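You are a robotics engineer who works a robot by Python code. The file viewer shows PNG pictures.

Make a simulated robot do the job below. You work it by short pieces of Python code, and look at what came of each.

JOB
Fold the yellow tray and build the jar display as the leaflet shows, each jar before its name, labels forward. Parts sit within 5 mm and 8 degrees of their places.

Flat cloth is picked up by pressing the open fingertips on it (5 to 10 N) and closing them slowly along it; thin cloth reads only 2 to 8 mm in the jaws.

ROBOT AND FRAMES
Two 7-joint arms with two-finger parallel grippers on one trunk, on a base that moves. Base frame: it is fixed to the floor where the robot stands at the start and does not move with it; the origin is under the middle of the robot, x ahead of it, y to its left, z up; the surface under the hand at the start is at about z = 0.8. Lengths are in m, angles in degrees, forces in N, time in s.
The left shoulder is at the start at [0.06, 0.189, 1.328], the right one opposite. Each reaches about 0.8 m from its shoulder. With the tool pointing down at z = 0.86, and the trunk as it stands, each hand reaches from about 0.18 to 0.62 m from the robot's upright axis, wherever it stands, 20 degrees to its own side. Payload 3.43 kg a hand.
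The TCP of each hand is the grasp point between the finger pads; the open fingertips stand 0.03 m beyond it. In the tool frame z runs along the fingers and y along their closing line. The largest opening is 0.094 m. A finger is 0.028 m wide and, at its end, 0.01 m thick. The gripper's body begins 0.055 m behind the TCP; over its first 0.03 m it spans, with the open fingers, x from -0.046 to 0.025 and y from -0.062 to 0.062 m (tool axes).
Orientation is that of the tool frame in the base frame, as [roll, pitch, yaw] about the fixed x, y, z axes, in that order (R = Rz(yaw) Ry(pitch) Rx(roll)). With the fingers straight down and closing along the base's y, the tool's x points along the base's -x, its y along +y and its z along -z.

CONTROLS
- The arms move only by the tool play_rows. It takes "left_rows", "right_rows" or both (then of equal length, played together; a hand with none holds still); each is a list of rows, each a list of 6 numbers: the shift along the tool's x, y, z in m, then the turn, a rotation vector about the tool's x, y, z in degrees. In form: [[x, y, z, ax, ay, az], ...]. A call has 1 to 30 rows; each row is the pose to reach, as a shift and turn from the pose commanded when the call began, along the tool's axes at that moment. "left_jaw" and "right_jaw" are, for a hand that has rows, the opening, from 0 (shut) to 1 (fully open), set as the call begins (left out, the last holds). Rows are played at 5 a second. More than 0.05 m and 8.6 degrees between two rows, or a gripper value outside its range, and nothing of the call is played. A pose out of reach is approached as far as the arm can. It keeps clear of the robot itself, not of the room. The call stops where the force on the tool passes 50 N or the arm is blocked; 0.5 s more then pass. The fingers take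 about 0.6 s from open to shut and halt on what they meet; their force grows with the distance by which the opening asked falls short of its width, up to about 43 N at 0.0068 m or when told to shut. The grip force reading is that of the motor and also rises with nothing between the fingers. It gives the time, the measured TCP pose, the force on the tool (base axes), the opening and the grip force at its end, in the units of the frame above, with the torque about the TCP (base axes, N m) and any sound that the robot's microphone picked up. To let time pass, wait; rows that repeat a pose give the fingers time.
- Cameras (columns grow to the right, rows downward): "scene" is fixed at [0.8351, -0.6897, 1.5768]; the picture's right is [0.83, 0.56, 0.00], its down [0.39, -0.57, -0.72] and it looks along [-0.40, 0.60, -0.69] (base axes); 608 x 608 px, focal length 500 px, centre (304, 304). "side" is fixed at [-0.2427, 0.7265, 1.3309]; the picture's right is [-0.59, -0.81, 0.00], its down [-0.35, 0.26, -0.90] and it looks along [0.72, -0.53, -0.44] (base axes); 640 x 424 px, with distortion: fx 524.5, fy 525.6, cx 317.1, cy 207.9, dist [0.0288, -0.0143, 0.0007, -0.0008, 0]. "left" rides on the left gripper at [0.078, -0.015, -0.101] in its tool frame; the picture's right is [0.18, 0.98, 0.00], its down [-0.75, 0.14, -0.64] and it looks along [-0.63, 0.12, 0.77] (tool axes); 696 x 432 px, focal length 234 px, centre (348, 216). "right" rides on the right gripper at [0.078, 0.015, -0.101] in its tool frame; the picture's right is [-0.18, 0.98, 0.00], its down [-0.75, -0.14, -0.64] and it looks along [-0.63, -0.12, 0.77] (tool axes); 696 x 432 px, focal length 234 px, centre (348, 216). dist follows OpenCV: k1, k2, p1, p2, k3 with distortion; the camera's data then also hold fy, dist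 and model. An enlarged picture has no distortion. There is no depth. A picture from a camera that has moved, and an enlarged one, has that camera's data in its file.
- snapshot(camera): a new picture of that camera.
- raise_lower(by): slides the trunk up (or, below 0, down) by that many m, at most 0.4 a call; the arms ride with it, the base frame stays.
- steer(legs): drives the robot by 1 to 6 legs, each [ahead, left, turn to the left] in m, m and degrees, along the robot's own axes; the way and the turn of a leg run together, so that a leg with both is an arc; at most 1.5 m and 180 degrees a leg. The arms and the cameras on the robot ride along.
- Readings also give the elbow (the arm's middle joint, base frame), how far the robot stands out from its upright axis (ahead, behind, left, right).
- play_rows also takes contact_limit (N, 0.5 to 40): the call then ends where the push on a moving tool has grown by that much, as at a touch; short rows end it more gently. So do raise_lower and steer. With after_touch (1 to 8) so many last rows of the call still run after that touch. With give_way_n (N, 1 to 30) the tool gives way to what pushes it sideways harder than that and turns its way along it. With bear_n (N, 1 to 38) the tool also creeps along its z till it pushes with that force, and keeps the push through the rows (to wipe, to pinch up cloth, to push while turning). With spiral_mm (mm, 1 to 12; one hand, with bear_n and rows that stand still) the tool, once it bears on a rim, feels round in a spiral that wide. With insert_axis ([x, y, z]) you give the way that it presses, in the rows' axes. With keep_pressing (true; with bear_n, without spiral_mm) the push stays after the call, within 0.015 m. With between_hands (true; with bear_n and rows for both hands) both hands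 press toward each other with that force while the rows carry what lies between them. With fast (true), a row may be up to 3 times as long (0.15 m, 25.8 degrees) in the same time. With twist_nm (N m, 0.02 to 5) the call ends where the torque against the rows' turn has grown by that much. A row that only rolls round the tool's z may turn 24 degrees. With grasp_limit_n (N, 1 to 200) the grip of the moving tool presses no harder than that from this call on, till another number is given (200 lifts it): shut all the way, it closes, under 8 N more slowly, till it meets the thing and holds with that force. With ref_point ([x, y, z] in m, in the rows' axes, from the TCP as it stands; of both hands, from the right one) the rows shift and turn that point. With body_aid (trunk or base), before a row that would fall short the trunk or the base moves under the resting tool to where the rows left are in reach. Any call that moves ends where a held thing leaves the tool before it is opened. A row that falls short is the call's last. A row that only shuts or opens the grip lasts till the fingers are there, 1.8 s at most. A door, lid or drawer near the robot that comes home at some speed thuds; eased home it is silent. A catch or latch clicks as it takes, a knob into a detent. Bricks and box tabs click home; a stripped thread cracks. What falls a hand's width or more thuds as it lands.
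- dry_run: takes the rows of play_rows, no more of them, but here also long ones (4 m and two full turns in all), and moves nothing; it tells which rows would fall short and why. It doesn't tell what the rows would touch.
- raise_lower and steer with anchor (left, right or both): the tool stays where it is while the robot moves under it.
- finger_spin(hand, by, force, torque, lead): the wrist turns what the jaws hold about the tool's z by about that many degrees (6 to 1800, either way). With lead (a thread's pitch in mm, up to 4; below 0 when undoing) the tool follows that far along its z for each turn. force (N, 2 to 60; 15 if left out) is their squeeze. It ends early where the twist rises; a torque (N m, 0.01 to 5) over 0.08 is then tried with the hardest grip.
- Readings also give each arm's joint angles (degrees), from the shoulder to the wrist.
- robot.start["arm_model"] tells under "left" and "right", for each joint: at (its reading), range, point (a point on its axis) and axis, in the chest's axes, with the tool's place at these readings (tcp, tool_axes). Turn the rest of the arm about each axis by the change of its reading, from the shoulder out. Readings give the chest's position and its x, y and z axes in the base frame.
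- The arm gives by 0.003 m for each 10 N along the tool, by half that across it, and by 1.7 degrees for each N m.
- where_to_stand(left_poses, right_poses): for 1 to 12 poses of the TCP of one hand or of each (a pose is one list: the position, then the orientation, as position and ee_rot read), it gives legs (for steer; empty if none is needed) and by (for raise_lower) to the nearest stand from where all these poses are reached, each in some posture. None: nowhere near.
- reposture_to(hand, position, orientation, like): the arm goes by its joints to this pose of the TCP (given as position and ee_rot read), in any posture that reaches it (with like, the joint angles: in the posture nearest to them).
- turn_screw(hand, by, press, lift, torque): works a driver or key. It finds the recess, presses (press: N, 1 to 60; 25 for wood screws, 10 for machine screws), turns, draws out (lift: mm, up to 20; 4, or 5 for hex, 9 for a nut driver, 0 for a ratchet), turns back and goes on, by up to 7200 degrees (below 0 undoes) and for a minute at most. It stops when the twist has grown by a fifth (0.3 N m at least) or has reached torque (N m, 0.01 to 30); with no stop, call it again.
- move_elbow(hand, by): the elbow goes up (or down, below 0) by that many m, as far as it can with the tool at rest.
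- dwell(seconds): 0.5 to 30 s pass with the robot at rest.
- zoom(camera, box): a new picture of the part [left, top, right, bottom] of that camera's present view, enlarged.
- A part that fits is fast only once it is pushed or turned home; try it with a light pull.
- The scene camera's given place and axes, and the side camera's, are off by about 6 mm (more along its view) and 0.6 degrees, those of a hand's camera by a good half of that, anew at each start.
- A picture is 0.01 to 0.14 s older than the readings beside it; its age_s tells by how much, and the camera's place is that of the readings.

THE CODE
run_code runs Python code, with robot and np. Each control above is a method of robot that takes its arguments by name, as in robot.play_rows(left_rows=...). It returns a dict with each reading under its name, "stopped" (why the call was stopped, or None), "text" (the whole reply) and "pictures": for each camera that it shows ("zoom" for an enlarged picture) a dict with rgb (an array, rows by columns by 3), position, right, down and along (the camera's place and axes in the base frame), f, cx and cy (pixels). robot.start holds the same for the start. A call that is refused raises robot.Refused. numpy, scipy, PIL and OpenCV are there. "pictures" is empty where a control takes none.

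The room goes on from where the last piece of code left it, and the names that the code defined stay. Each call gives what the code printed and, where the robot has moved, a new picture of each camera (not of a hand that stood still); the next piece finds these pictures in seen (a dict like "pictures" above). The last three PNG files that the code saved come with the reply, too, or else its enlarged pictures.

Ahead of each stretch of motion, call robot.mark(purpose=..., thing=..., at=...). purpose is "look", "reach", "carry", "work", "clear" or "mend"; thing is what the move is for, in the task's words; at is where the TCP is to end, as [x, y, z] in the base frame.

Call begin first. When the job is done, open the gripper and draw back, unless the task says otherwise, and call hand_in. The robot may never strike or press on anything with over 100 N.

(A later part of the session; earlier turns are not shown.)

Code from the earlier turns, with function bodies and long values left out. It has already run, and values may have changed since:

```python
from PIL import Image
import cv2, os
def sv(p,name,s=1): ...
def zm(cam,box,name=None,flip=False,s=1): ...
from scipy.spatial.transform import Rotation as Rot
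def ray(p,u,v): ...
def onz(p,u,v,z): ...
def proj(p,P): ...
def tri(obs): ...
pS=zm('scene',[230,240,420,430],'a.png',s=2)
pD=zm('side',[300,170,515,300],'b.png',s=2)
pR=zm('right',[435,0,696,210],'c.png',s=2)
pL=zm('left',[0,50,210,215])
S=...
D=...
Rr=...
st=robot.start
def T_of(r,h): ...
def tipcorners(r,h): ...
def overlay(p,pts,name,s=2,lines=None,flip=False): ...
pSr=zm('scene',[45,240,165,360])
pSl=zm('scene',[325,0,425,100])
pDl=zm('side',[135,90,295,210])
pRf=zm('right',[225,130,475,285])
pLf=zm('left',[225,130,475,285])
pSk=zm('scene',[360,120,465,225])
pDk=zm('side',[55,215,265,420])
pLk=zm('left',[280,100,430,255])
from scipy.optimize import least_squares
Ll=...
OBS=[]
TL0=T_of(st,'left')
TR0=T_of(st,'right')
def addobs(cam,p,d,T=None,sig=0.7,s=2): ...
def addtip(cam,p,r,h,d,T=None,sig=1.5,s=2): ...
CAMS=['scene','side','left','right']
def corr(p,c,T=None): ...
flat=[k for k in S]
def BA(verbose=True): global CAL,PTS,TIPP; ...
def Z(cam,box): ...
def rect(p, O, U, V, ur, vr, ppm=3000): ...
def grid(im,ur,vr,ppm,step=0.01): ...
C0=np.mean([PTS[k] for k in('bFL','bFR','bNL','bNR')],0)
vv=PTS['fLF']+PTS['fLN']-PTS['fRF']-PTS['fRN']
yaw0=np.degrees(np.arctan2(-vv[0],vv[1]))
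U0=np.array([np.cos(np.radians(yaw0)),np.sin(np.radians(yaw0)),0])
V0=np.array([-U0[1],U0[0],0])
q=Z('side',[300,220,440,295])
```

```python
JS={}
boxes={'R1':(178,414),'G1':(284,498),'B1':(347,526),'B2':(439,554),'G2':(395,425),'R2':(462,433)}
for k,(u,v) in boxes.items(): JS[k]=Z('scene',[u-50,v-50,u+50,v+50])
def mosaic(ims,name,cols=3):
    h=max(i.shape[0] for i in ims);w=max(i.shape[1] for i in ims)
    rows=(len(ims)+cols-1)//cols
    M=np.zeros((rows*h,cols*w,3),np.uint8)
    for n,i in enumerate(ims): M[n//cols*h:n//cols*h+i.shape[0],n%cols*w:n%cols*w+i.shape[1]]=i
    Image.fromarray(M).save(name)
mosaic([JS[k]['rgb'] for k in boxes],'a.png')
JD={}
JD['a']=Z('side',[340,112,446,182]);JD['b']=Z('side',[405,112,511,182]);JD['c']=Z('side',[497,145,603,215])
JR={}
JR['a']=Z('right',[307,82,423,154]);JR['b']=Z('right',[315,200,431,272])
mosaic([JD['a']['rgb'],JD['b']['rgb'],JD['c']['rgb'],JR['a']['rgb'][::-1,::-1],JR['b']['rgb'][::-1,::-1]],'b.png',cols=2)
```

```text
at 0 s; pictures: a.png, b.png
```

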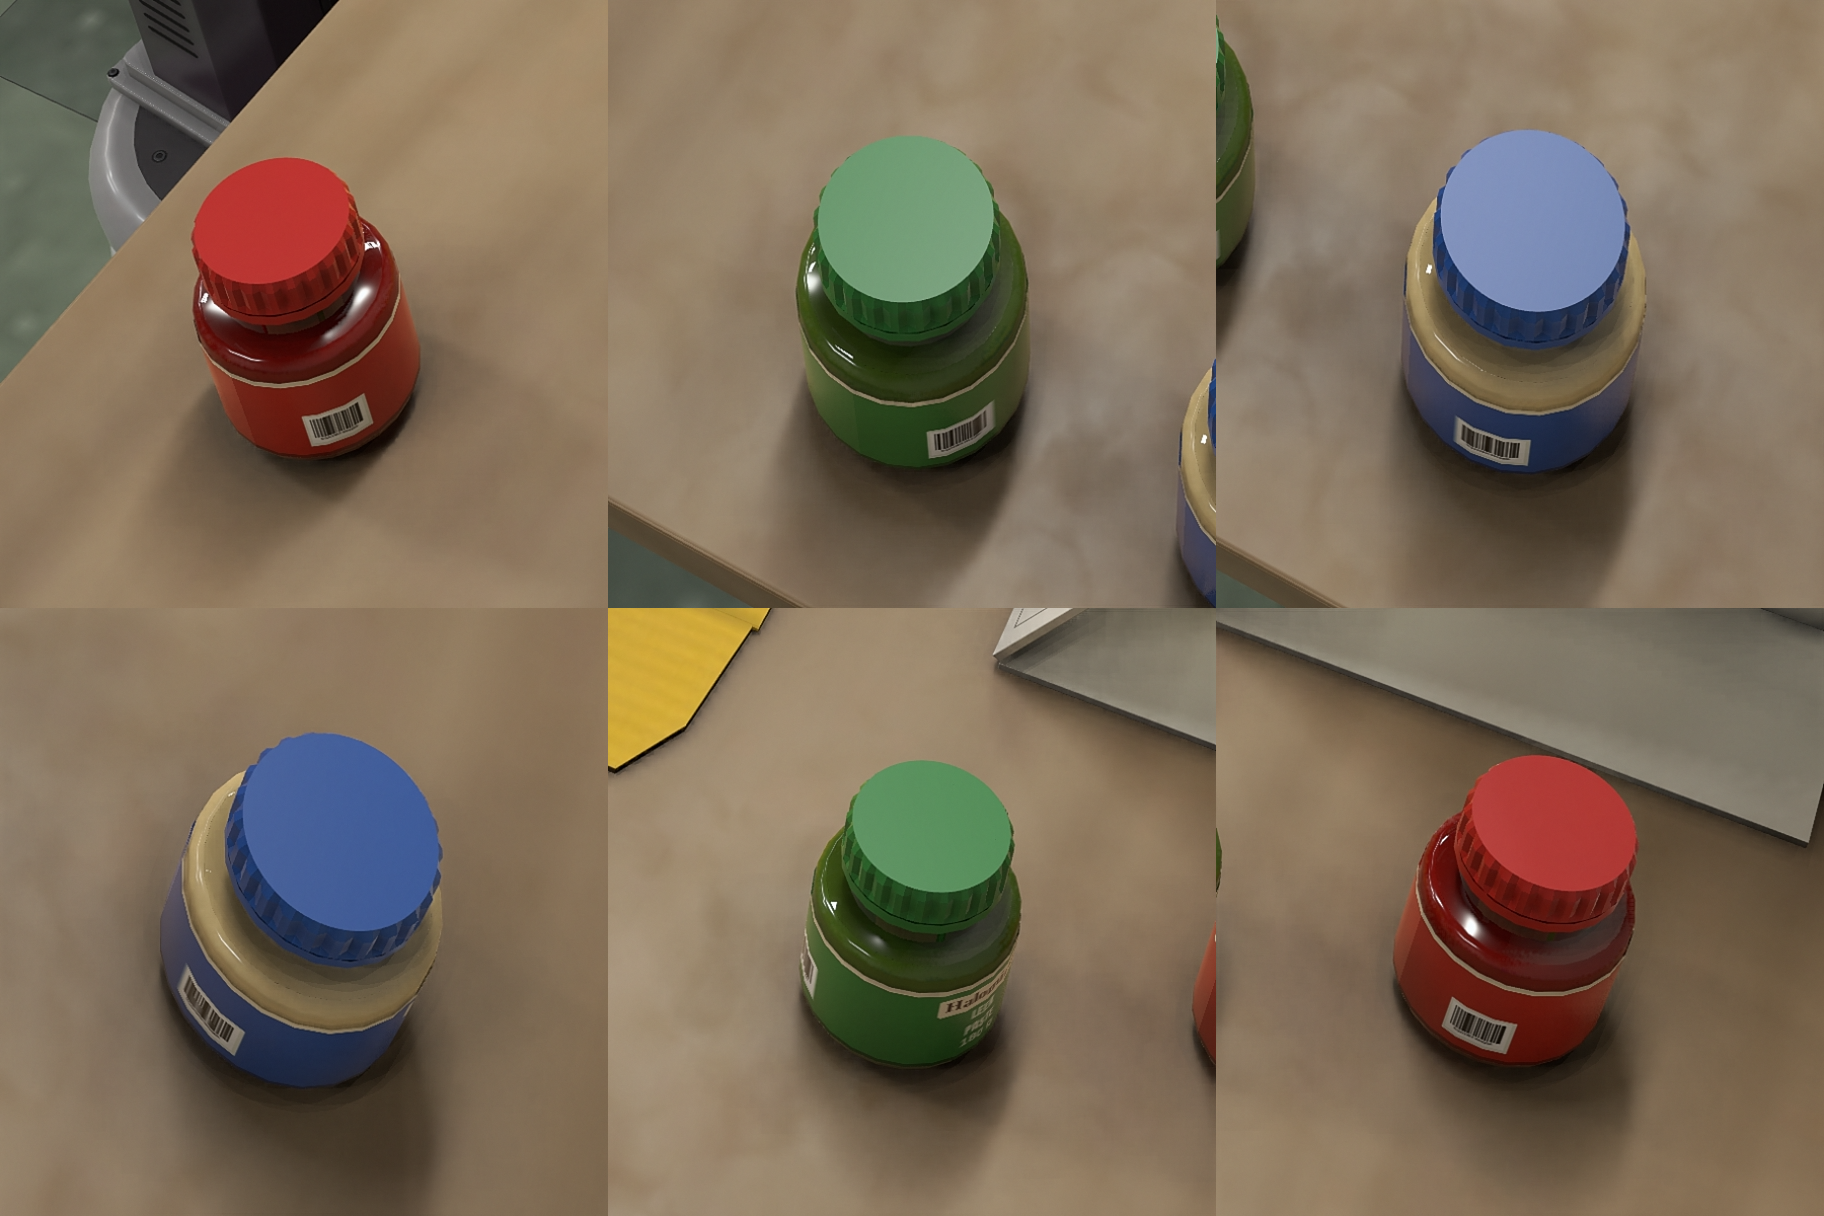

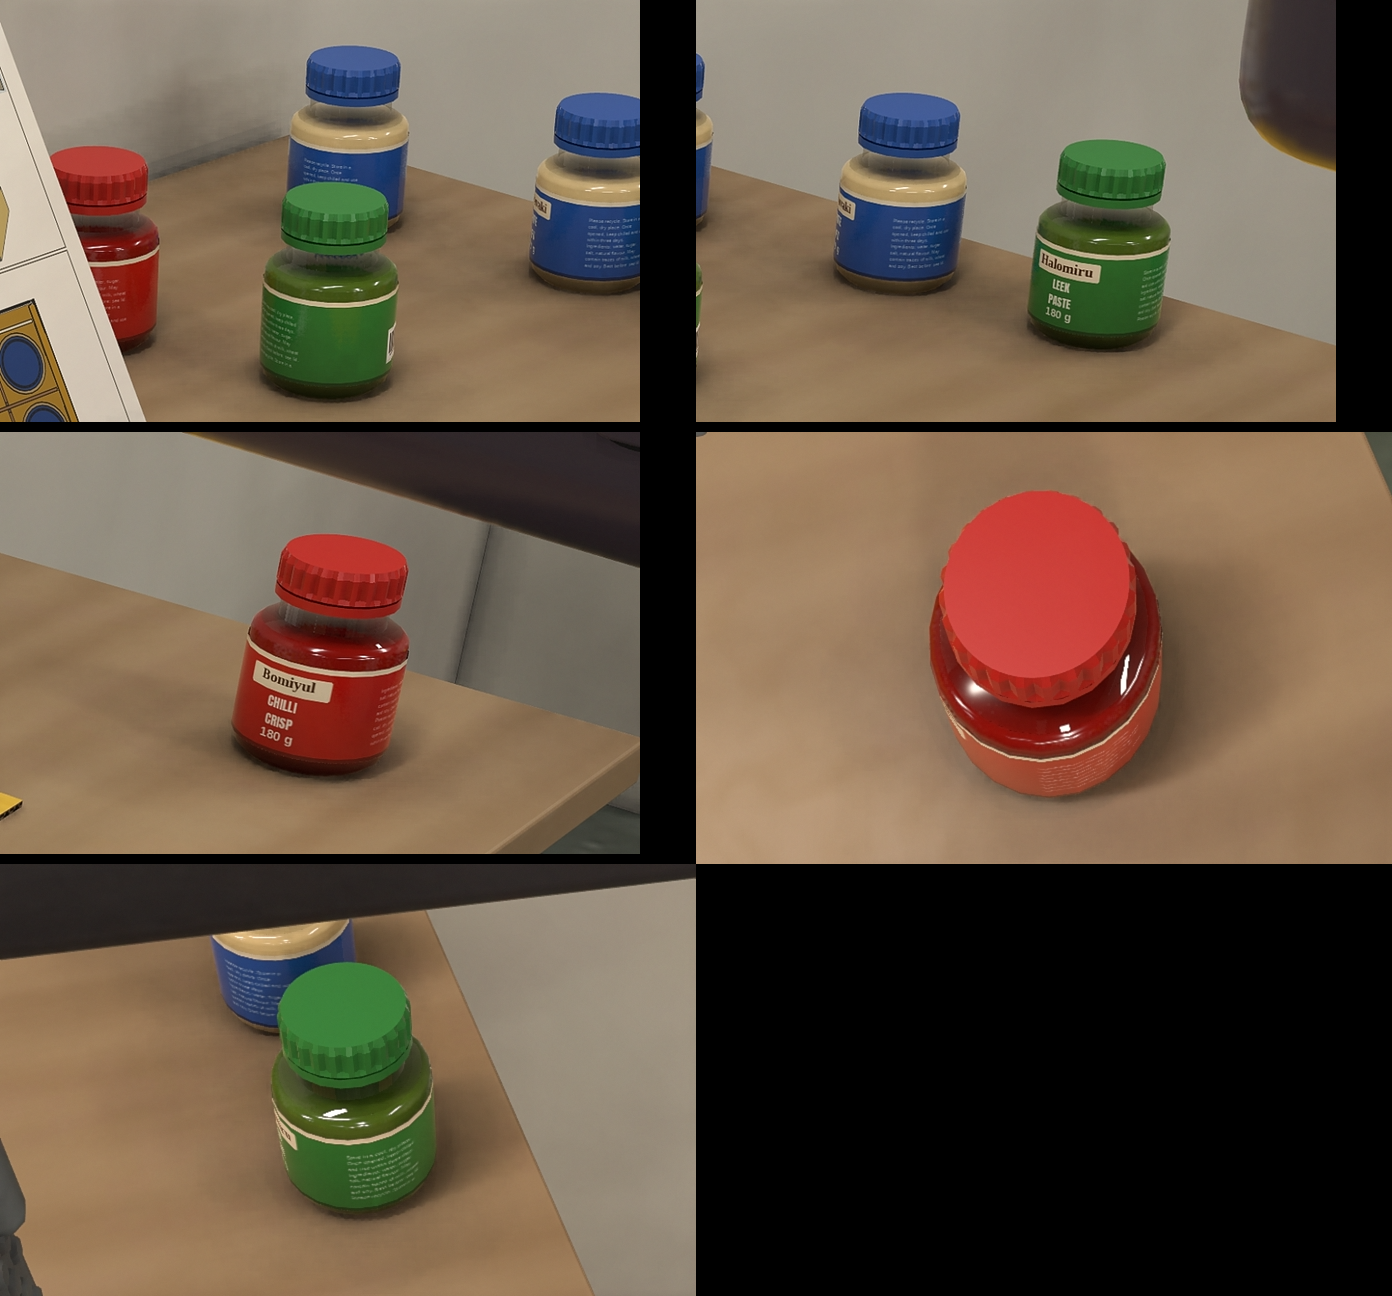

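```python
lidS={'R1':(275.5,220.5),'G1':(906-608,218.5),'B1':(1533-1216,220.5),'B2':(341,831.5-608),'G2':(932-608,826-608),'R2':(1554-1216,823-608)}
lidD={'R1':('c',344,553-432),'G1':('b',1113-696,154),'B1':('b',909-696,105),'B2':('a',353,58),'G2':('a',335,196),'R2':('a',100,160)}
JAR={}
for k in lidS:
    ob=[(JS[k],*lidS[k]),(JD[lidD[k][0]],*lidD[k][1:])]
    if k=='R1': ob.append((JR['a'],695-(1036-696),431-(584-432)))
    if k=='G1': ob.append((JR['b'],695-345,431-(1005-864)))
    X,e=tri(ob); JAR[k]=X; print(k,X,e)
X=JAR['G1']; 
print('lid top r',[np.linalg.norm(onz(JS['G1'],u-608,218.5,X[2])-X) for u in(819,993)],[np.linalg.norm(onz(JS['G1'],u-608,240,X[2]-0.008)[:2]-X[:2]) for u in(812,1000)])
def unwrap(p,c,r,z0=0.80,z1=0.87,a0=-180,a1=180,ppd=4,mask=True):
    an=np.radians(np.arange(a0,a1,1/ppd)); ppm=ppd*180/np.pi/r
    zs=np.arange(z1,z0,-1/ppm)
    aa,zz=np.meshgrid(an,zs)
    P=np.stack([c[0]+r*np.cos(aa),c[1]+r*np.sin(aa),zz],-1)
    q=proj(p,P.reshape(-1,3)).reshape(*aa.shape,2).astype(np.float32)
    im=cv2.remap(p['rgb'],q[...,0],q[...,1],cv2.INTER_CUBIC)
    n=np.stack([np.cos(aa),np.sin(aa),0*aa],-1); d=np.array(p['position'])-P
    w=(n*d).sum(-1)/np.linalg.norm(d[...,:2],axis=-1)
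    return im,w
def unw(ps,c,r=0.0295,z0=0.806,z1=0.856,a0=-180,a1=180,ppd=4):
    best=None
    for p in ps:
        im,w=unwrap(p,c,r,z0,z1,a0,a1,ppd)
        if best is None: best=im*(w>0.1)[...,None].astype(np.uint8); bw=w
        else:
            m=(w>bw)&(w>0.1); best[m]=im[m]; bw=np.maximum(bw,w)
    best=best.copy()
    for a in range(int(np.ceil(a0/10)*10),a1,10):
        c_=int((a-a0)*ppd); cv2.line(best,(c_,0),(c_,8),(255,255,0),1)
        if a%30==0: cv2.putText(best,str(a),(c_-10,22),0,0.5,(255,255,0),1)
    return best
ims=[]
for k in lidS:
    ps=[JS[k],JD[lidD[k][0]]]+([JR['a']] if k=='R1' else [JR['b']] if k in('G1',) else [])
    ims.append(unw(ps,JAR[k],ppd=3))
mosaic(ims,'a.png',cols=1)
```

```text
R1 [ 0.3626 -0.4061  0.8847] [0.7, 0.6, 0.8]
G1 [ 0.6071 -0.4241  0.8851] [0.3, 0.2, 0.4]
B1 [ 0.7103 -0.4059  0.8857] [0.4, 0.4]
B2 [ 0.8381 -0.367   0.8853] [0.2, 0.2]
G2 [ 0.6918 -0.2135  0.8861] [0.3, 0.3]
R2 [ 0.792  -0.1645  0.8861] [0.5, 0.5]
lid top r [np.float64(0.021071399841957168), np.float64(0.021383216450162376)] [np.float64(0.023210805755672435), np.float64(0.023003045808087628)]
at 0 s; pictures: a.png
```

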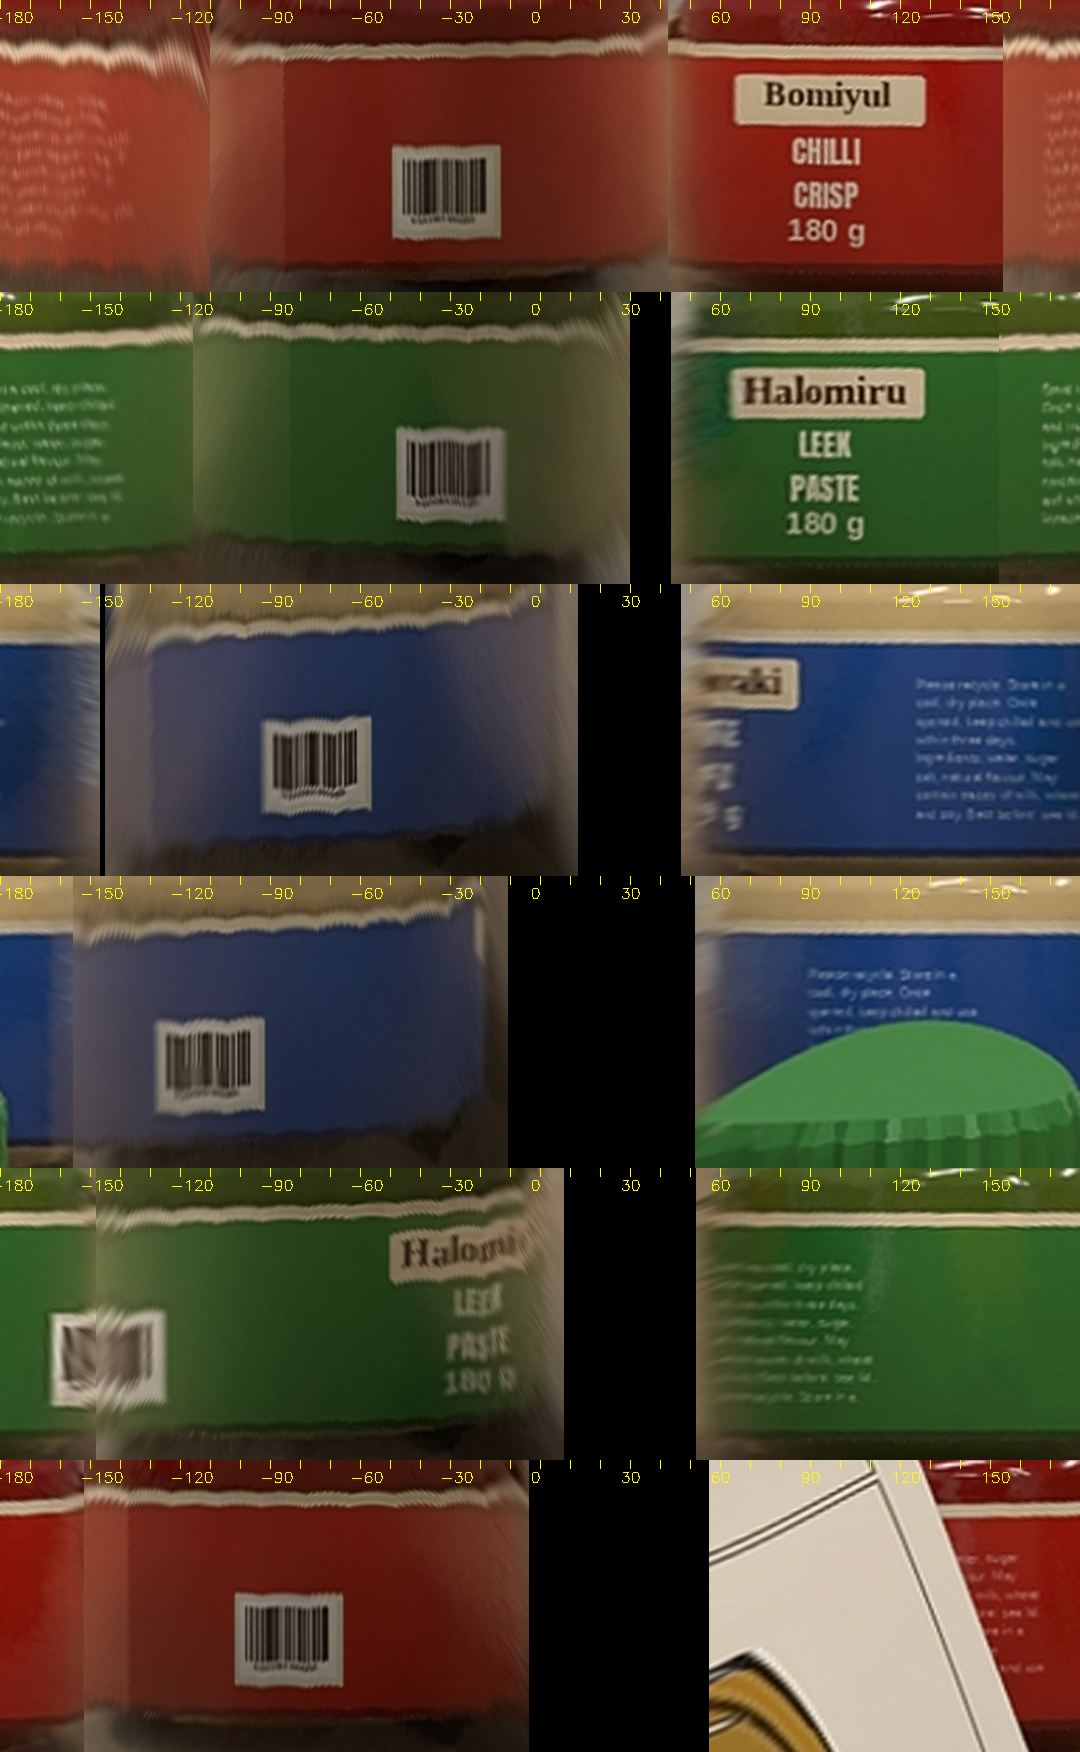

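```python
LAB={'R1':95.3,'G1':95.7,'B1':52,'B2':16.2,'G2':-18.5,'R2':42.6}
sc=corr(st['pictures']['scene'],CAL['scene']); sd=corr(st['pictures']['side'],CAL['side'])
print('leaflet BR',tri([(sc,410,380),(sd,366,189)]),'TR',tri([(sc,530,312),(sd,327,74)]),'BL',onz(sd,227,245,0.803), 'TL',onz(sc,562,183,1.03))
print('table corners',onz(sc,105,459,0.8),onz(sc,374,149,0.8),onz(sc,590,193,0.8))
from scipy.spatial.transform import Slerp
from scipy.interpolate import PchipInterpolator
LAST=st
Zv=np.array([0,0,1.])
def rv(axis,deg): return Rot.from_rotvec(np.array(axis,float)*np.radians(deg)).as_matrix()
def Rdown(az):
    x=np.array([np.cos(np.radians(az)),np.sin(np.radians(az)),0]); z=-Zv
    return np.c_[x,np.cross(z,x),z]
def mk(R,P,tp=(0,0,0)):
    T=np.eye(4);T[:3,:3]=R;T[:3,3]=np.array(P,float)-R@np.array(tp,float);return T
def cur(h): return T_of(LAST,h)
def tpt(T,tp): return T[:3,:3]@np.array(tp,float)+T[:3,3]
def rows_of(T0,Ts):
    out=[]
    for T in Ts:
        D=np.linalg.inv(T0)@T
        out.append([float(x) for x in np.r_[D[:3,3],np.degrees(Rot.from_matrix(D[:3,:3]).as_rotvec())]])
    return out
def dense(Ws,blend=0.03,n=600):
    # polyline through poses, corners rounded
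    P=np.array([W[:3,3] for W in Ws]); Rs=Rot.from_matrix([W[:3,:3] for W in Ws])
    seg=[max(np.linalg.norm(P[i+1]-P[i]),np.degrees((Rs[i].inv()*Rs[i+1]).magnitude())*0.0058,1e-5) for i in range(len(Ws)-1)]
    s=np.r_[0,np.cumsum(seg)]; t=np.linspace(0,s[-1],n)
    sl=Slerp(s,Rs)
    def lin(tt): return np.stack([np.interp(tt,s,P[:,j]) for j in range(3)],-1)
    Pp=lin(t); Rr_=sl(np.clip(t,0,s[-1]))
    for i in range(1,len(Ws)-1):
        b=min(blend,seg[i-1]*0.5,seg[i]*0.5); m=np.abs(t-s[i])<b
        if m.any():
            w=((t[m]-s[i]+b)/(2*b))[:,None]
            Pp[m]=(1-w)**2*lin(s[i]-b)+2*w*(1-w)*P[i]+w**2*lin(s[i]+b)
    return Pp,Rr_,s[-1]
def path(T0,Ws,step=0.04,blend=0.03,n=None,ease=True):
    Pp,Rr_,L=dense([T0]+list(Ws),blend,2000)
    if n is None: n=max(2,int(np.ceil(L/step))+(2 if ease else 0))
    v=np.ones(n)
    if ease and n>=4: v[0]=0.4;v[1]=0.8;v[-1]=0.3;v[-2]=0.7
    f=np.cumsum(v)/v.sum()
    out=[]
    for x in f:
        i=int(round(x*1999)); out.append(mk(Rr_[i].as_matrix(),Pp[i]))
    return out
def show(r,hs=('left','right')):
    s='t %.1f stopped: %s'%(r['t'],r['stopped'])
    for h in hs:
        s+='\n %s pos %s rot %s F %s M %s open %s grip %s'%(h,r[h+'_position'],r[h+'_ee_rot'],r[h+'_wrist_force'],r[h+'_ft_torque'],r[h+'_opening'],r[h+'_finger_force'])
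    known=('t:','left_','right_','trunk travel','robot x','stands out','chest')
    ex=[l for l in r['text'].split('\n') if not l.startswith(known)]
    print(s,'\n ',' | '.join(ex))
def play(L=None,R=None,lj=None,rj=None,quiet=False,**kw):
    global LAST
    a={}
    if L is not None and R is not None:
        n=max(len(L),len(R)); L=list(L)+[L[-1]]*(n-len(L)); R=list(R)+[R[-1]]*(n-len(R))
    if L is not None:
        a['left_rows']=rows_of(cur('left'),L)
        if lj is not None: a['left_jaw']=float(min(1,lj/0.094))
    if R is not None:
        a['right_rows']=rows_of(cur('right'),R)
        if rj is not None: a['right_jaw']=float(min(1,rj/0.094))
    r=robot.play_rows(**a,**kw)
    LAST={**LAST,**r}
    if not quiet: show(LAST,[h for h,x in(('left',L),('right',R)) if x is not None])
    return r
def dry(L=None,R=None):
    a={}
    if L is not None and R is not None:
        n=max(len(L),len(R)); L=list(L)+[L[-1]]*(n-len(L)); R=list(R)+[R[-1]]*(n-len(R))
    if L is not None: a['left_rows']=rows_of(cur('left'),L)
    if R is not None: a['right_rows']=rows_of(cur('right'),R)
    r=robot.dry_run(**a); print(r['text']); return r
def mark(p,thing,T): robot.mark(purpose=p,thing=thing,at=[float(x) for x in (T[:3,3] if np.ndim(T)==2 else T)])
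class Fr: pass
TF=Fr()
def setTF(c,yaw):
    TF.c=np.array([c[0],c[1],0.8]);TF.yaw=yaw;TF.U=np.array([np.cos(np.radians(yaw)),np.sin(np.radians(yaw)),0]);TF.V=np.array([-TF.U[1],TF.U[0],0])
setTF(C0,yaw0)
def W(u,v,z): return TF.c+(u*TF.U+v*TF.V+z*Zv)/1000
def toT(P): d=np.array(P)-TF.c; return (np.array([d@TF.U,d@TF.V,d[2]])*1000).round(1)
TIPC=(0,0,0.03)
def pad(s,o): return (0,s*o/2,0.03)
RH=Rdown(180+TF.yaw)
HL=[mk(RH,W(0,42,70),TIPC),mk(RH,W(0,42,8),TIPC)]
RN=rv(TF.V,-4)@Rdown(270+TF.yaw)
print(toT(tpt(mk(RN,W(-145,-80,0),pad(1,.07)),pad(-1,.07))))
WN=[mk(RN,W(-146,-80,60),pad(1,.07)),mk(RN,W(-146,-80,6),pad(1,.07))]
RF=rv(TF.V,4)@Rdown(270+TF.yaw)
dry(HL,WN+[mk(RN,W(-76,-80,60),pad(1,.07)),mk(RN,W(-40,-80,45),pad(1,.07)),mk(RF,W(146,-80,60),pad(-1,.07)),mk(RF,W(146,-80,0),pad(-1,.07)),mk(RF,W(40,-80,45),pad(-1,.07))])
```

```text
leaflet BR (array([ 0.6602, -0.0841,  0.8061]), [2.8, 2.8]) TR (array([ 0.812 , -0.0767,  1.0673]), [2.7, 2.7]) BL [0.6196 0.3227 0.803 ] TL [0.7539 0.409  1.03  ]
table corners [ 0.2958 -0.5259  0.8   ] [0.1347 0.7505 0.8   ] [0.8025 0.849  0.8   ]
[-75.2 -80.    4.9]
right hand would fall short: row 6 (row 6: joint 6 at its end (1 is at the shoulder); short by 0.018 m and 0.0 degrees; another posture of the arm reaches the last pose; with body_aid the robot looks for a place from which the rows are in reach)
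at 0 s; pictures: scene, side
```

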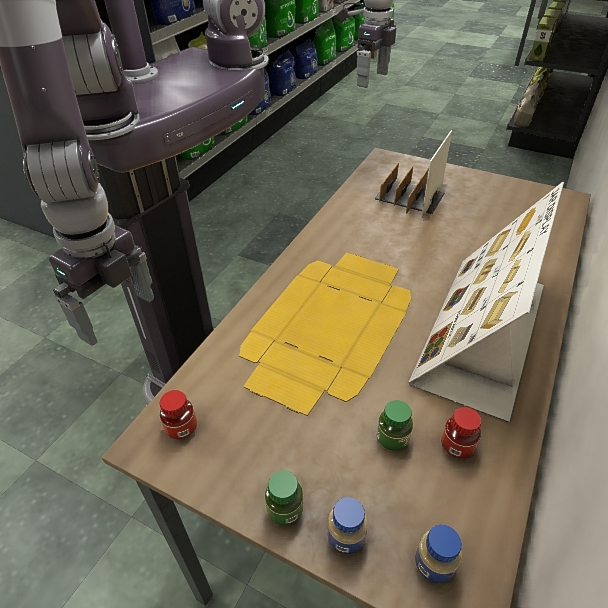

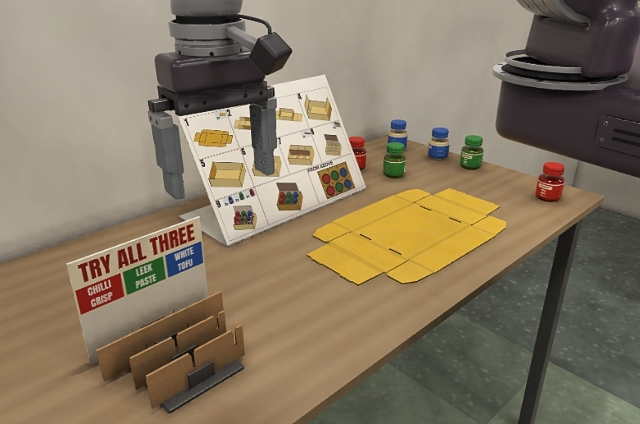

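```python
def p6(T): return [float(x) for x in np.r_[T[:3,3],Rot.from_matrix(T[:3,:3]).as_euler('xyz',degrees=True)]]
def wts(L=None,R=None):
    a={}
    if L: a['left_poses']=[p6(T) for T in L]
    if R: a['right_poses']=[p6(T) for T in R]
    r=robot.where_to_stand(**a); print(r['text']); return r
wts(HL,WN+[mk(RF,W(146,-80,0),pad(-1,.07))])
for k in JAR:
    print(k); wts(None,[mk(Rdown(180),JAR[k]+[0,0,0.012])])
print('all'); wts(None,[mk(Rdown(180),JAR[k]+[0,0,0.012]) for k in ('B1','B2','G2','R2')]+[mk(Rdown(180),W(-40,65,100))])
wts([mk(Rdown(180),JAR[k]+[0,0,0.012]) for k in ('B1','B2','G2','R2')]+[mk(Rdown(180),W(-40,65,100))],None)
q=Z('scene',[0,0,330,480]); overlay(q,[[0,0,0],[0,0,0.8],[0.1,0,0.8],[0.1,-0.06,0.8],[0.23,0,0.8],[0.2,0,1.15],[0,0,1.327],[0.06,-0.189,1.228],[0.06,0.189,1.228],[0,-0.23,0.2]],'a.png')
```

```text
legs: [[0.15, 0.075, 0.0]]
by: 0.0
R1
legs: []
by: 0.0
G1
legs: [[0.15, -0.15, 0.0]]
by: 0.0
B1
legs: [[0.225, -0.075, 0.0]]
by: -0.1
B2
legs: [[0.3, -0.15, 0.0]]
by: -0.2
G2
legs: [[0.225, 0.0, 0.0]]
by: 0.0
R2
legs: [[0.225, 0.0, 0.0], [0.0, 0.0, 15.0]]
by: -0.1
all
legs: [[0.225, -0.15, 0.0], [0.0, 0.0, 30.0]]
by: -0.1
legs: [[0.525, -0.675, 0.0], [0.0, 0.0, 30.0]]
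by: -0.2
at 0 s; pictures: scene, side, a.png
```

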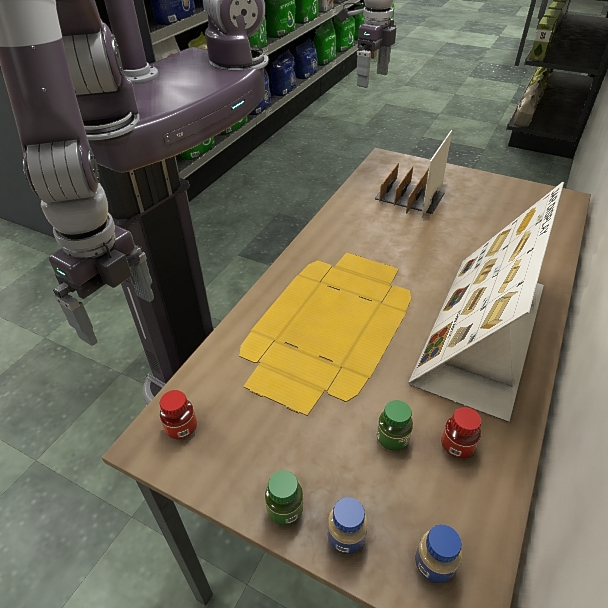

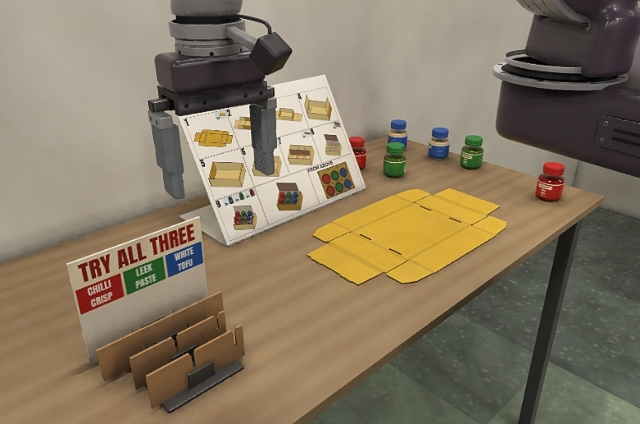

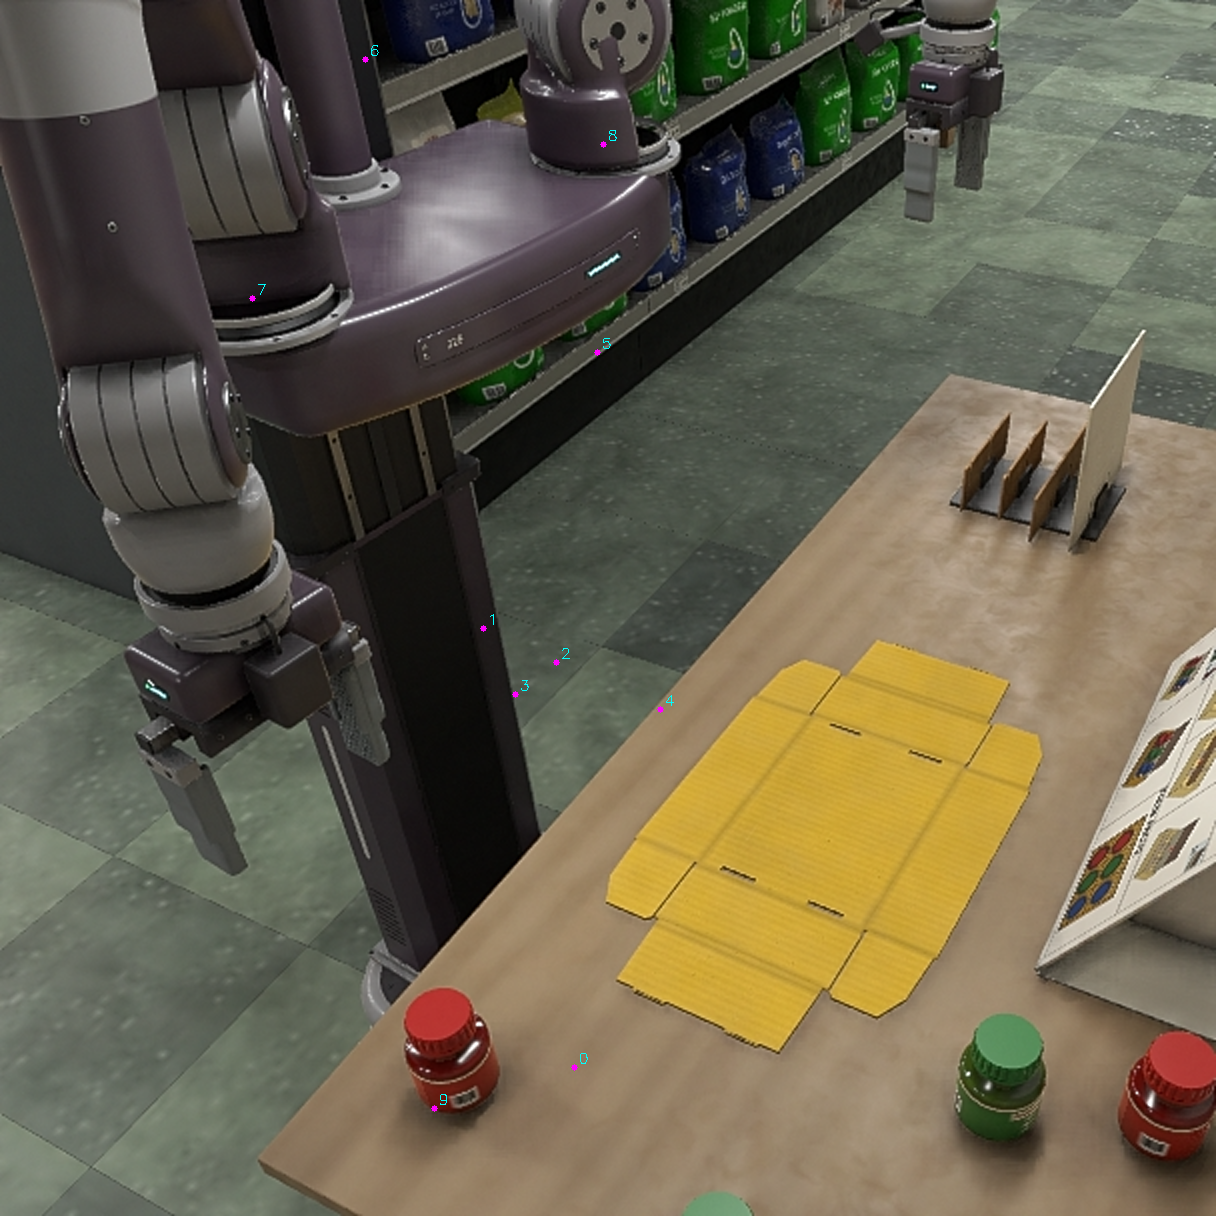

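```python
mark('reach','yellow tray blank',cur('left')[:3,3]+[0.08,0,0])
r=robot.steer(legs=[[0.08,0,0]]); LAST={**LAST,**r}; show(LAST); print(r['robot x, y, heading'])
dry(HL,WN+[mk(RN,W(-76,-80,60),pad(1,.07)),mk(RN,W(-40,-80,45),pad(1,.07)),mk(RF,W(146,-80,60),pad(-1,.07)),mk(RF,W(146,-80,0),pad(-1,.07)),mk(RF,W(40,-80,45),pad(-1,.07))])
pl=path(cur('left'),[mk(RH,W(-20,300,260),TIPC)]+HL); pr=path(cur('right'),[mk(RN,W(-146,-110,130),pad(1,.07)),WN[1]],blend=0.08); print(len(pl),len(pr))
dry(pl,pr)
```

```text
t 1.6 stopped: None
 left pos [0.3176, 0.5003, 1.1468] rot [-179.9, -0.3, 180.0] F [0.6, -0.1, -0.6] M [-0.03, 0.01, 0.05] open 0.0938 grip 0.0
 right pos [0.409, -0.4294, 1.1094] rot [-180.0, -0.3, 180.0] F [-0.4, -0.6, -0.1] M [0.0, 0.04, 0.01] open 0.0939 grip 0.1 
  
[0.0817, -0.0024, -0.1]
every row is in reach
18 20
every row is in reach
at 2 s; pictures: scene, right, left, side
```

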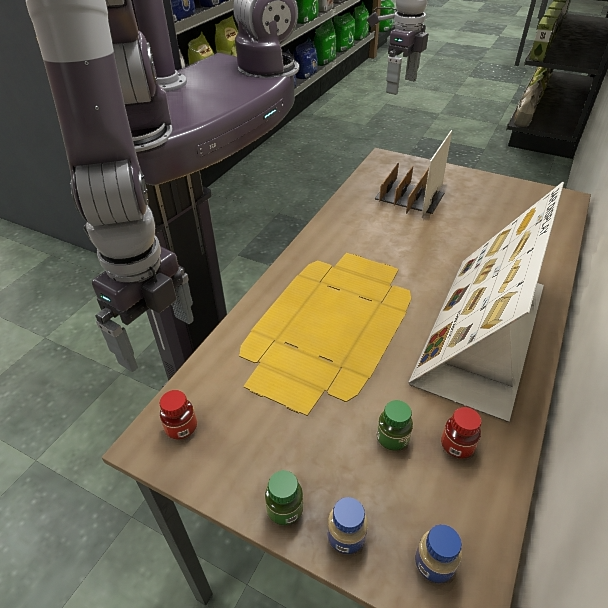

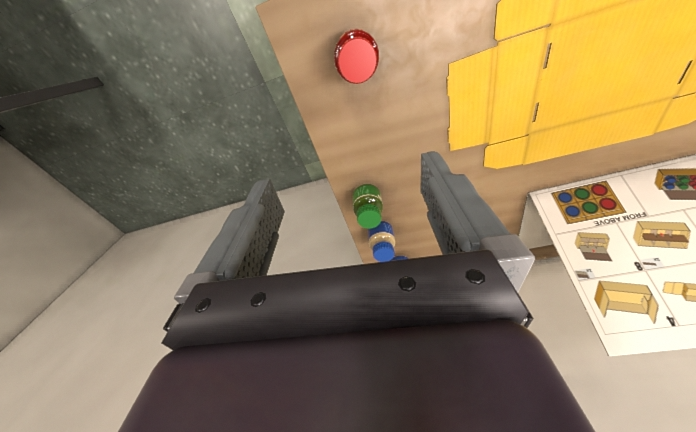

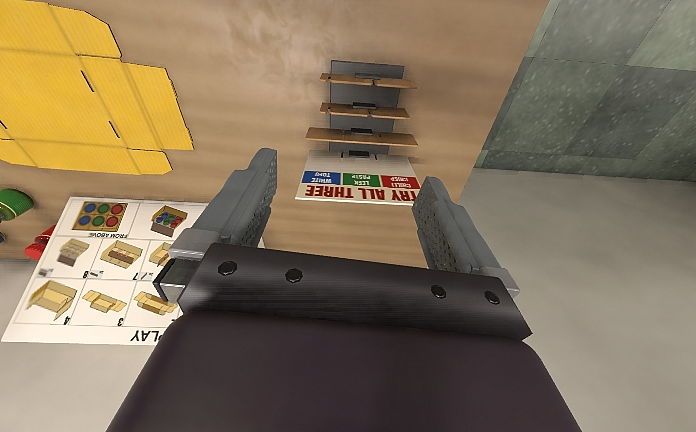

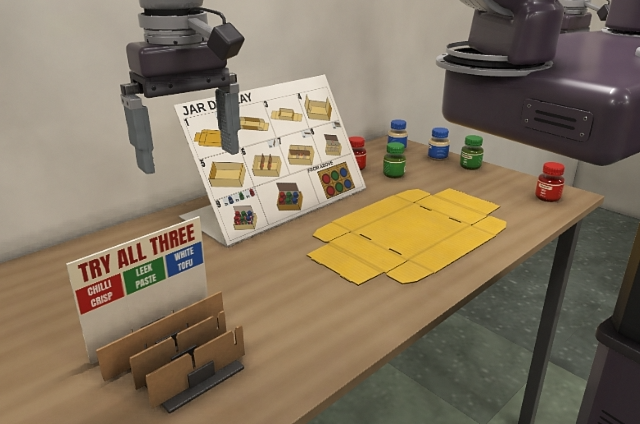

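```python
p=zm('side',[225,125,330,195],'a.png',s=1.8)
pLk2=Z('left',[270,50,450,210]); overlay(pLk2,[PTS[k] for k in('hL','hR','lL','lR','s1L','s1R','s2L','s2R')],'b.png')
p=zm('side',[180,80,300,160],'c.png',s=1.8)
```

```text
at 2 s; pictures: a.png, b.png, c.png
```

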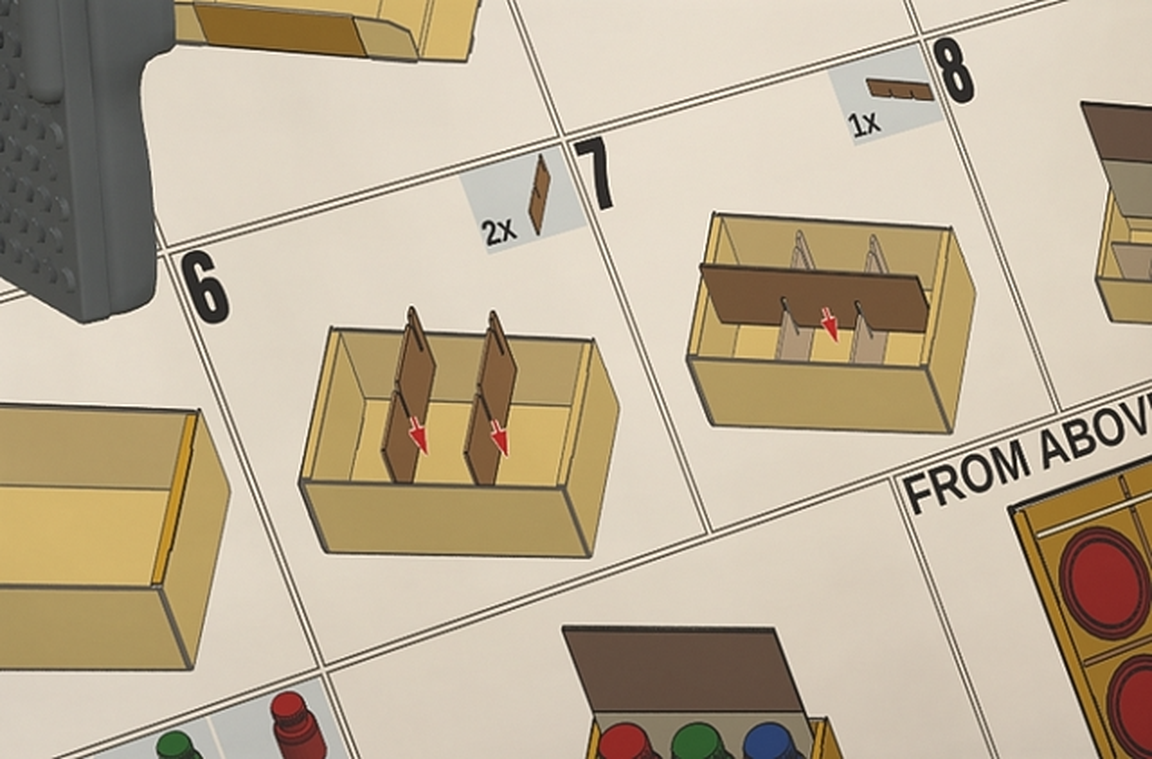

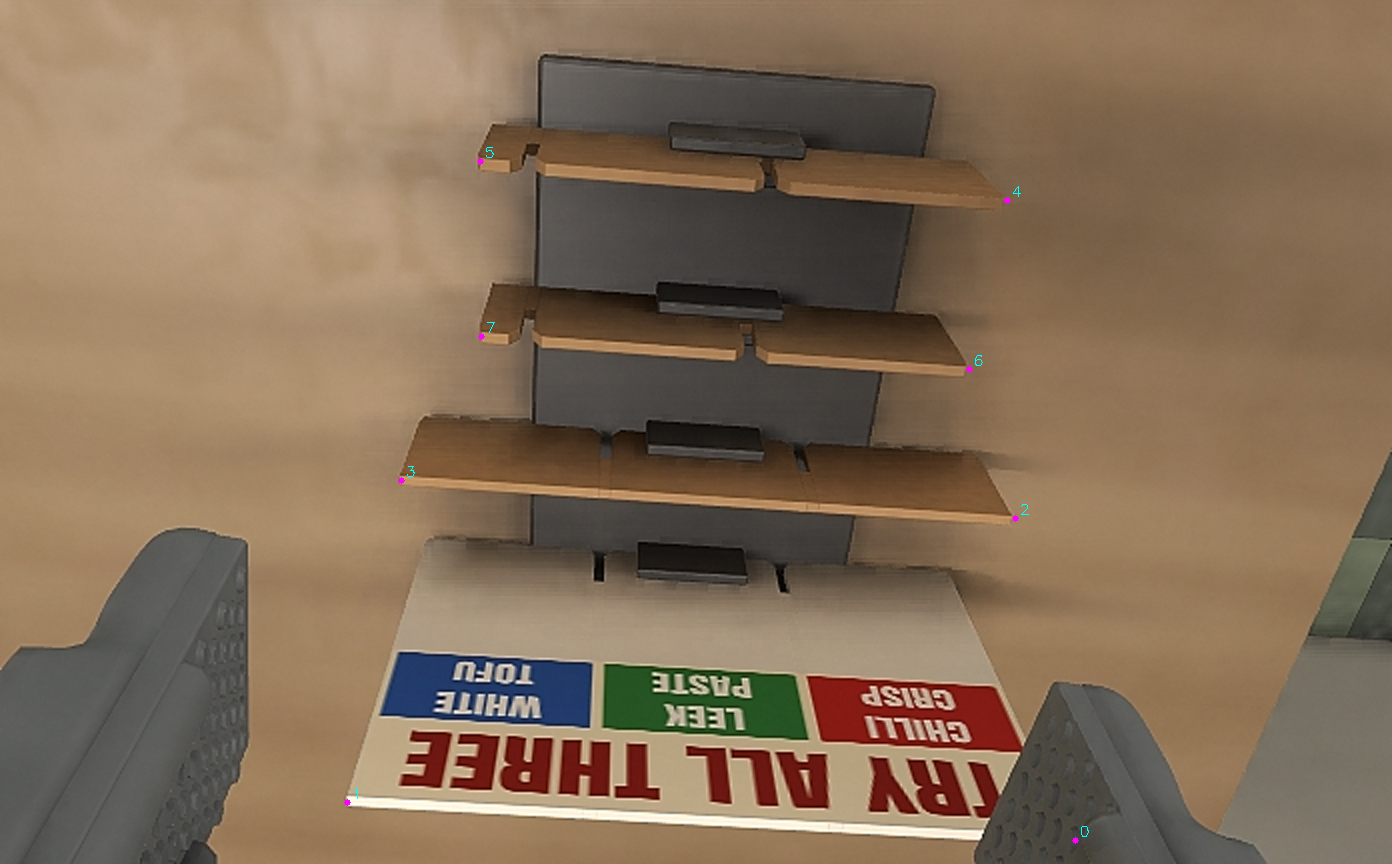

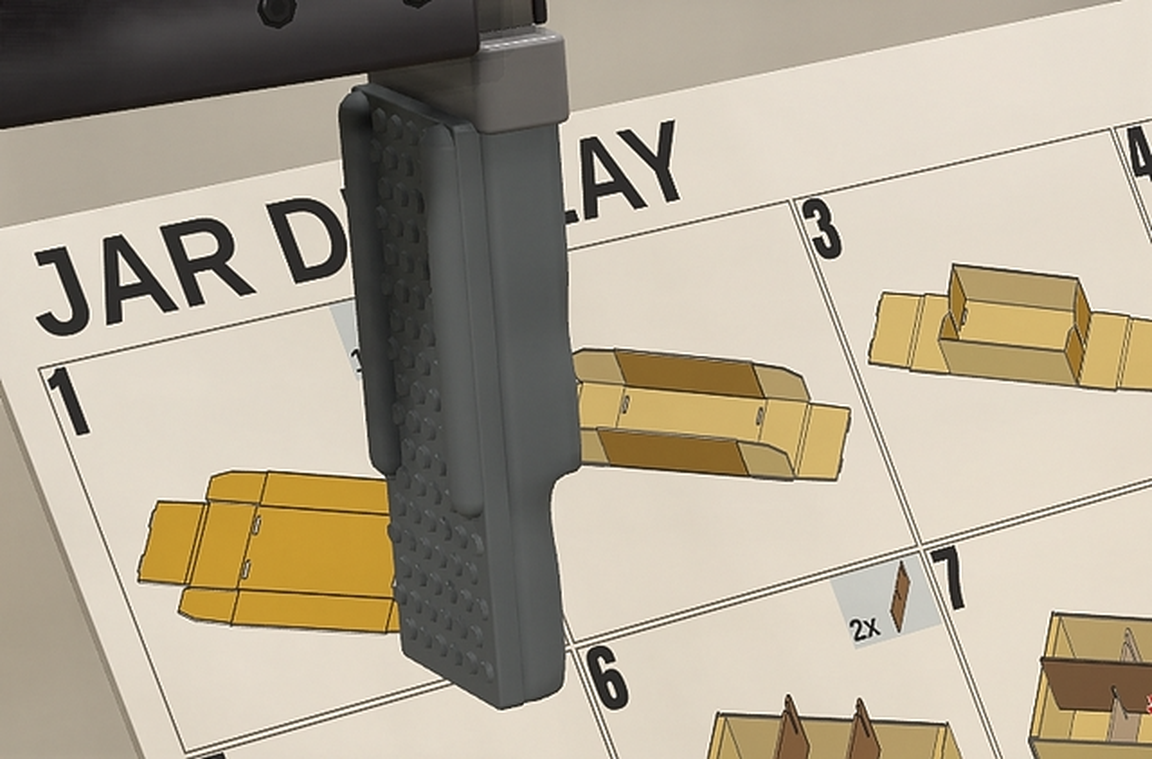

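```python
mark('reach','yellow tray blank',WN[1])
pl=path(cur('left'),[mk(RH,W(-20,300,260),TIPC),mk(RH,W(0,42,80),TIPC),HL[1]],blend=0.06,n=19); pr=path(cur('right'),[mk(RN,W(-146,-110,130),pad(1,.07)),WN[1]],blend=0.08,n=19)
play(pl,pr,lj=0.09,rj=0.07)
print(toT(tpt(cur('left'),TIPC)),toT(tpt(cur('right'),pad(1,LAST['right_opening']))))
print(r['text'])
```

```text
t 6.0 stopped: None
 left pos [0.4375, 0.0143, 0.8396] rot [180.0, 0.2, -174.1] F [0.2, 0.5, 0.8] M [0.0, -0.05, 0.0] open 0.0902 grip 0.0
 right pos [0.3382, -0.119, 0.8387] rot [-175.9, -0.2, -84.1] F [-0.1, 0.4, -0.4] M [-0.02, -0.03, 0.04] open 0.0701 grip 0.0 
  left joints allow a turn about the tool's z of: [360.0, -130.0] | right joints allow a turn about the tool's z of: [250.0, -90.0]
[-3.1 43.6  9.6] [-148.4  -79.     6.3]
t: 1.6
left_position: [0.3176, 0.5003, 1.1468]
left_ee_rot: [-179.9, -0.3, 180.0]
left_wrist_force: [0.6, -0.1, -0.6]
left_ft_torque: [-0.03, 0.01, 0.05]
left_opening: 0.0938
left_finger_force: 0.0
left_joint angles: [61.0, 22.5, 19.0, 108.5, -0.1, 30.1, -60.9]
left_elbow: [0.2334, 0.3572, 1.5732]
right_position: [0.409, -0.4294, 1.1094]
right_ee_rot: [-180.0, -0.3, 180.0]
right_wrist_force: [-0.4, -0.6, -0.1]
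right_ft_torque: [0.0, 0.04, 0.01]
right_opening: 0.0939
right_finger_force: 0.1
right_joint angles: [42.0, 23.7, 27.6, 103.1, -0.2, 25.6, -41.9]
right_elbow: [0.2953, -0.3291, 1.5455]
trunk travel left (down, up): [-0.9, 0.09]
robot x, y, heading: [0.0817, -0.0024, -0.1]
stands out: [0.385, 0.235, 0.564, 0.49]
chest position: [0.0849, 0.0003, 1.3275]
chest axes: [[1.0, -0.0011, -0.0037], [0.0011, 1.0, -0.0002], [0.0037, 0.0002, 1.0]]
at 6 s; pictures: scene, right, left, side
```

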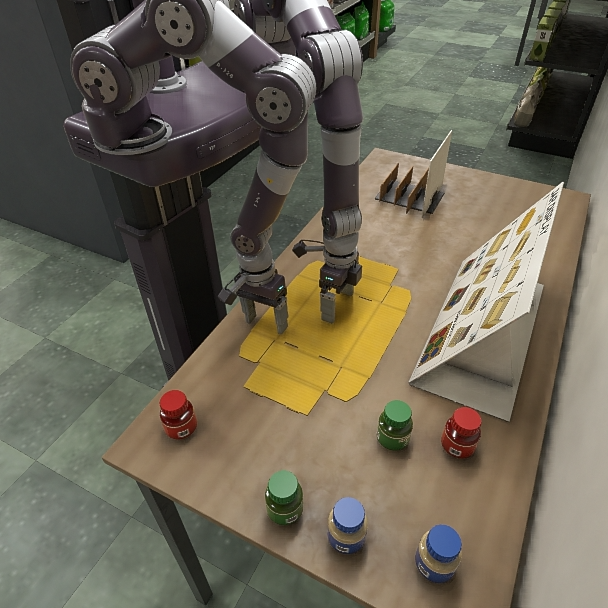

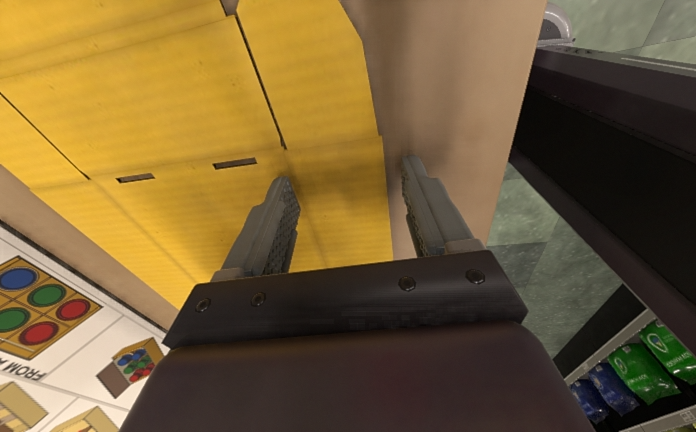

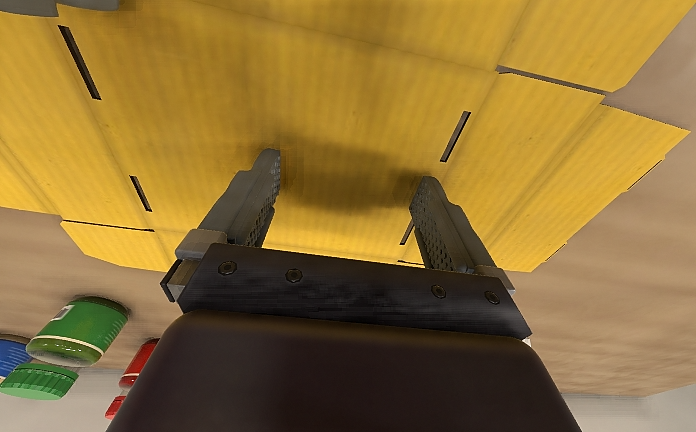

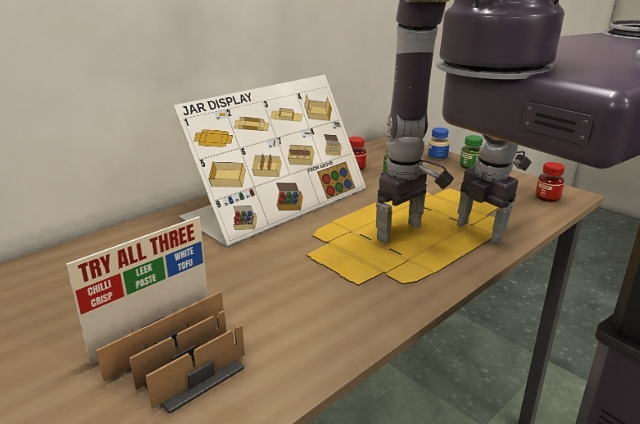

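```python
st1=dict(LAST)
kk=list(flat)
pr1=zm('right',[90,90,450,310]); overlay(corr(pr1,CAL['right']),[PTS[k] for k in kk],'a.png')
pl1=zm('left',[20,0,560,280]); overlay(corr(pl1,CAL['left']),[PTS[k] for k in kk],'b.png')
ps1=zm('scene',[235,235,365,365]); overlay(corr(ps1,CAL['scene']),np.r_[tipcorners(LAST,'right'),tipcorners(LAST,'left')],'c.png')
pd1=zm('side',[365,165,515,265])
print(list(enumerate(kk)))
```

```text
[(0, 'bNR'), (1, 'bNL'), (2, 'bFL'), (3, 'bFR'), (4, 'wNR'), (5, 'wNL'), (6, 'wFL'), (7, 'wFR'), (8, 'fRN'), (9, 'fRF'), (10, 'fLN'), (11, 'fLF'), (12, 'sRN'), (13, 'sRF'), (14, 'sLN'), (15, 'sLF')]
at 6 s; pictures: a.png, b.png, c.png
```

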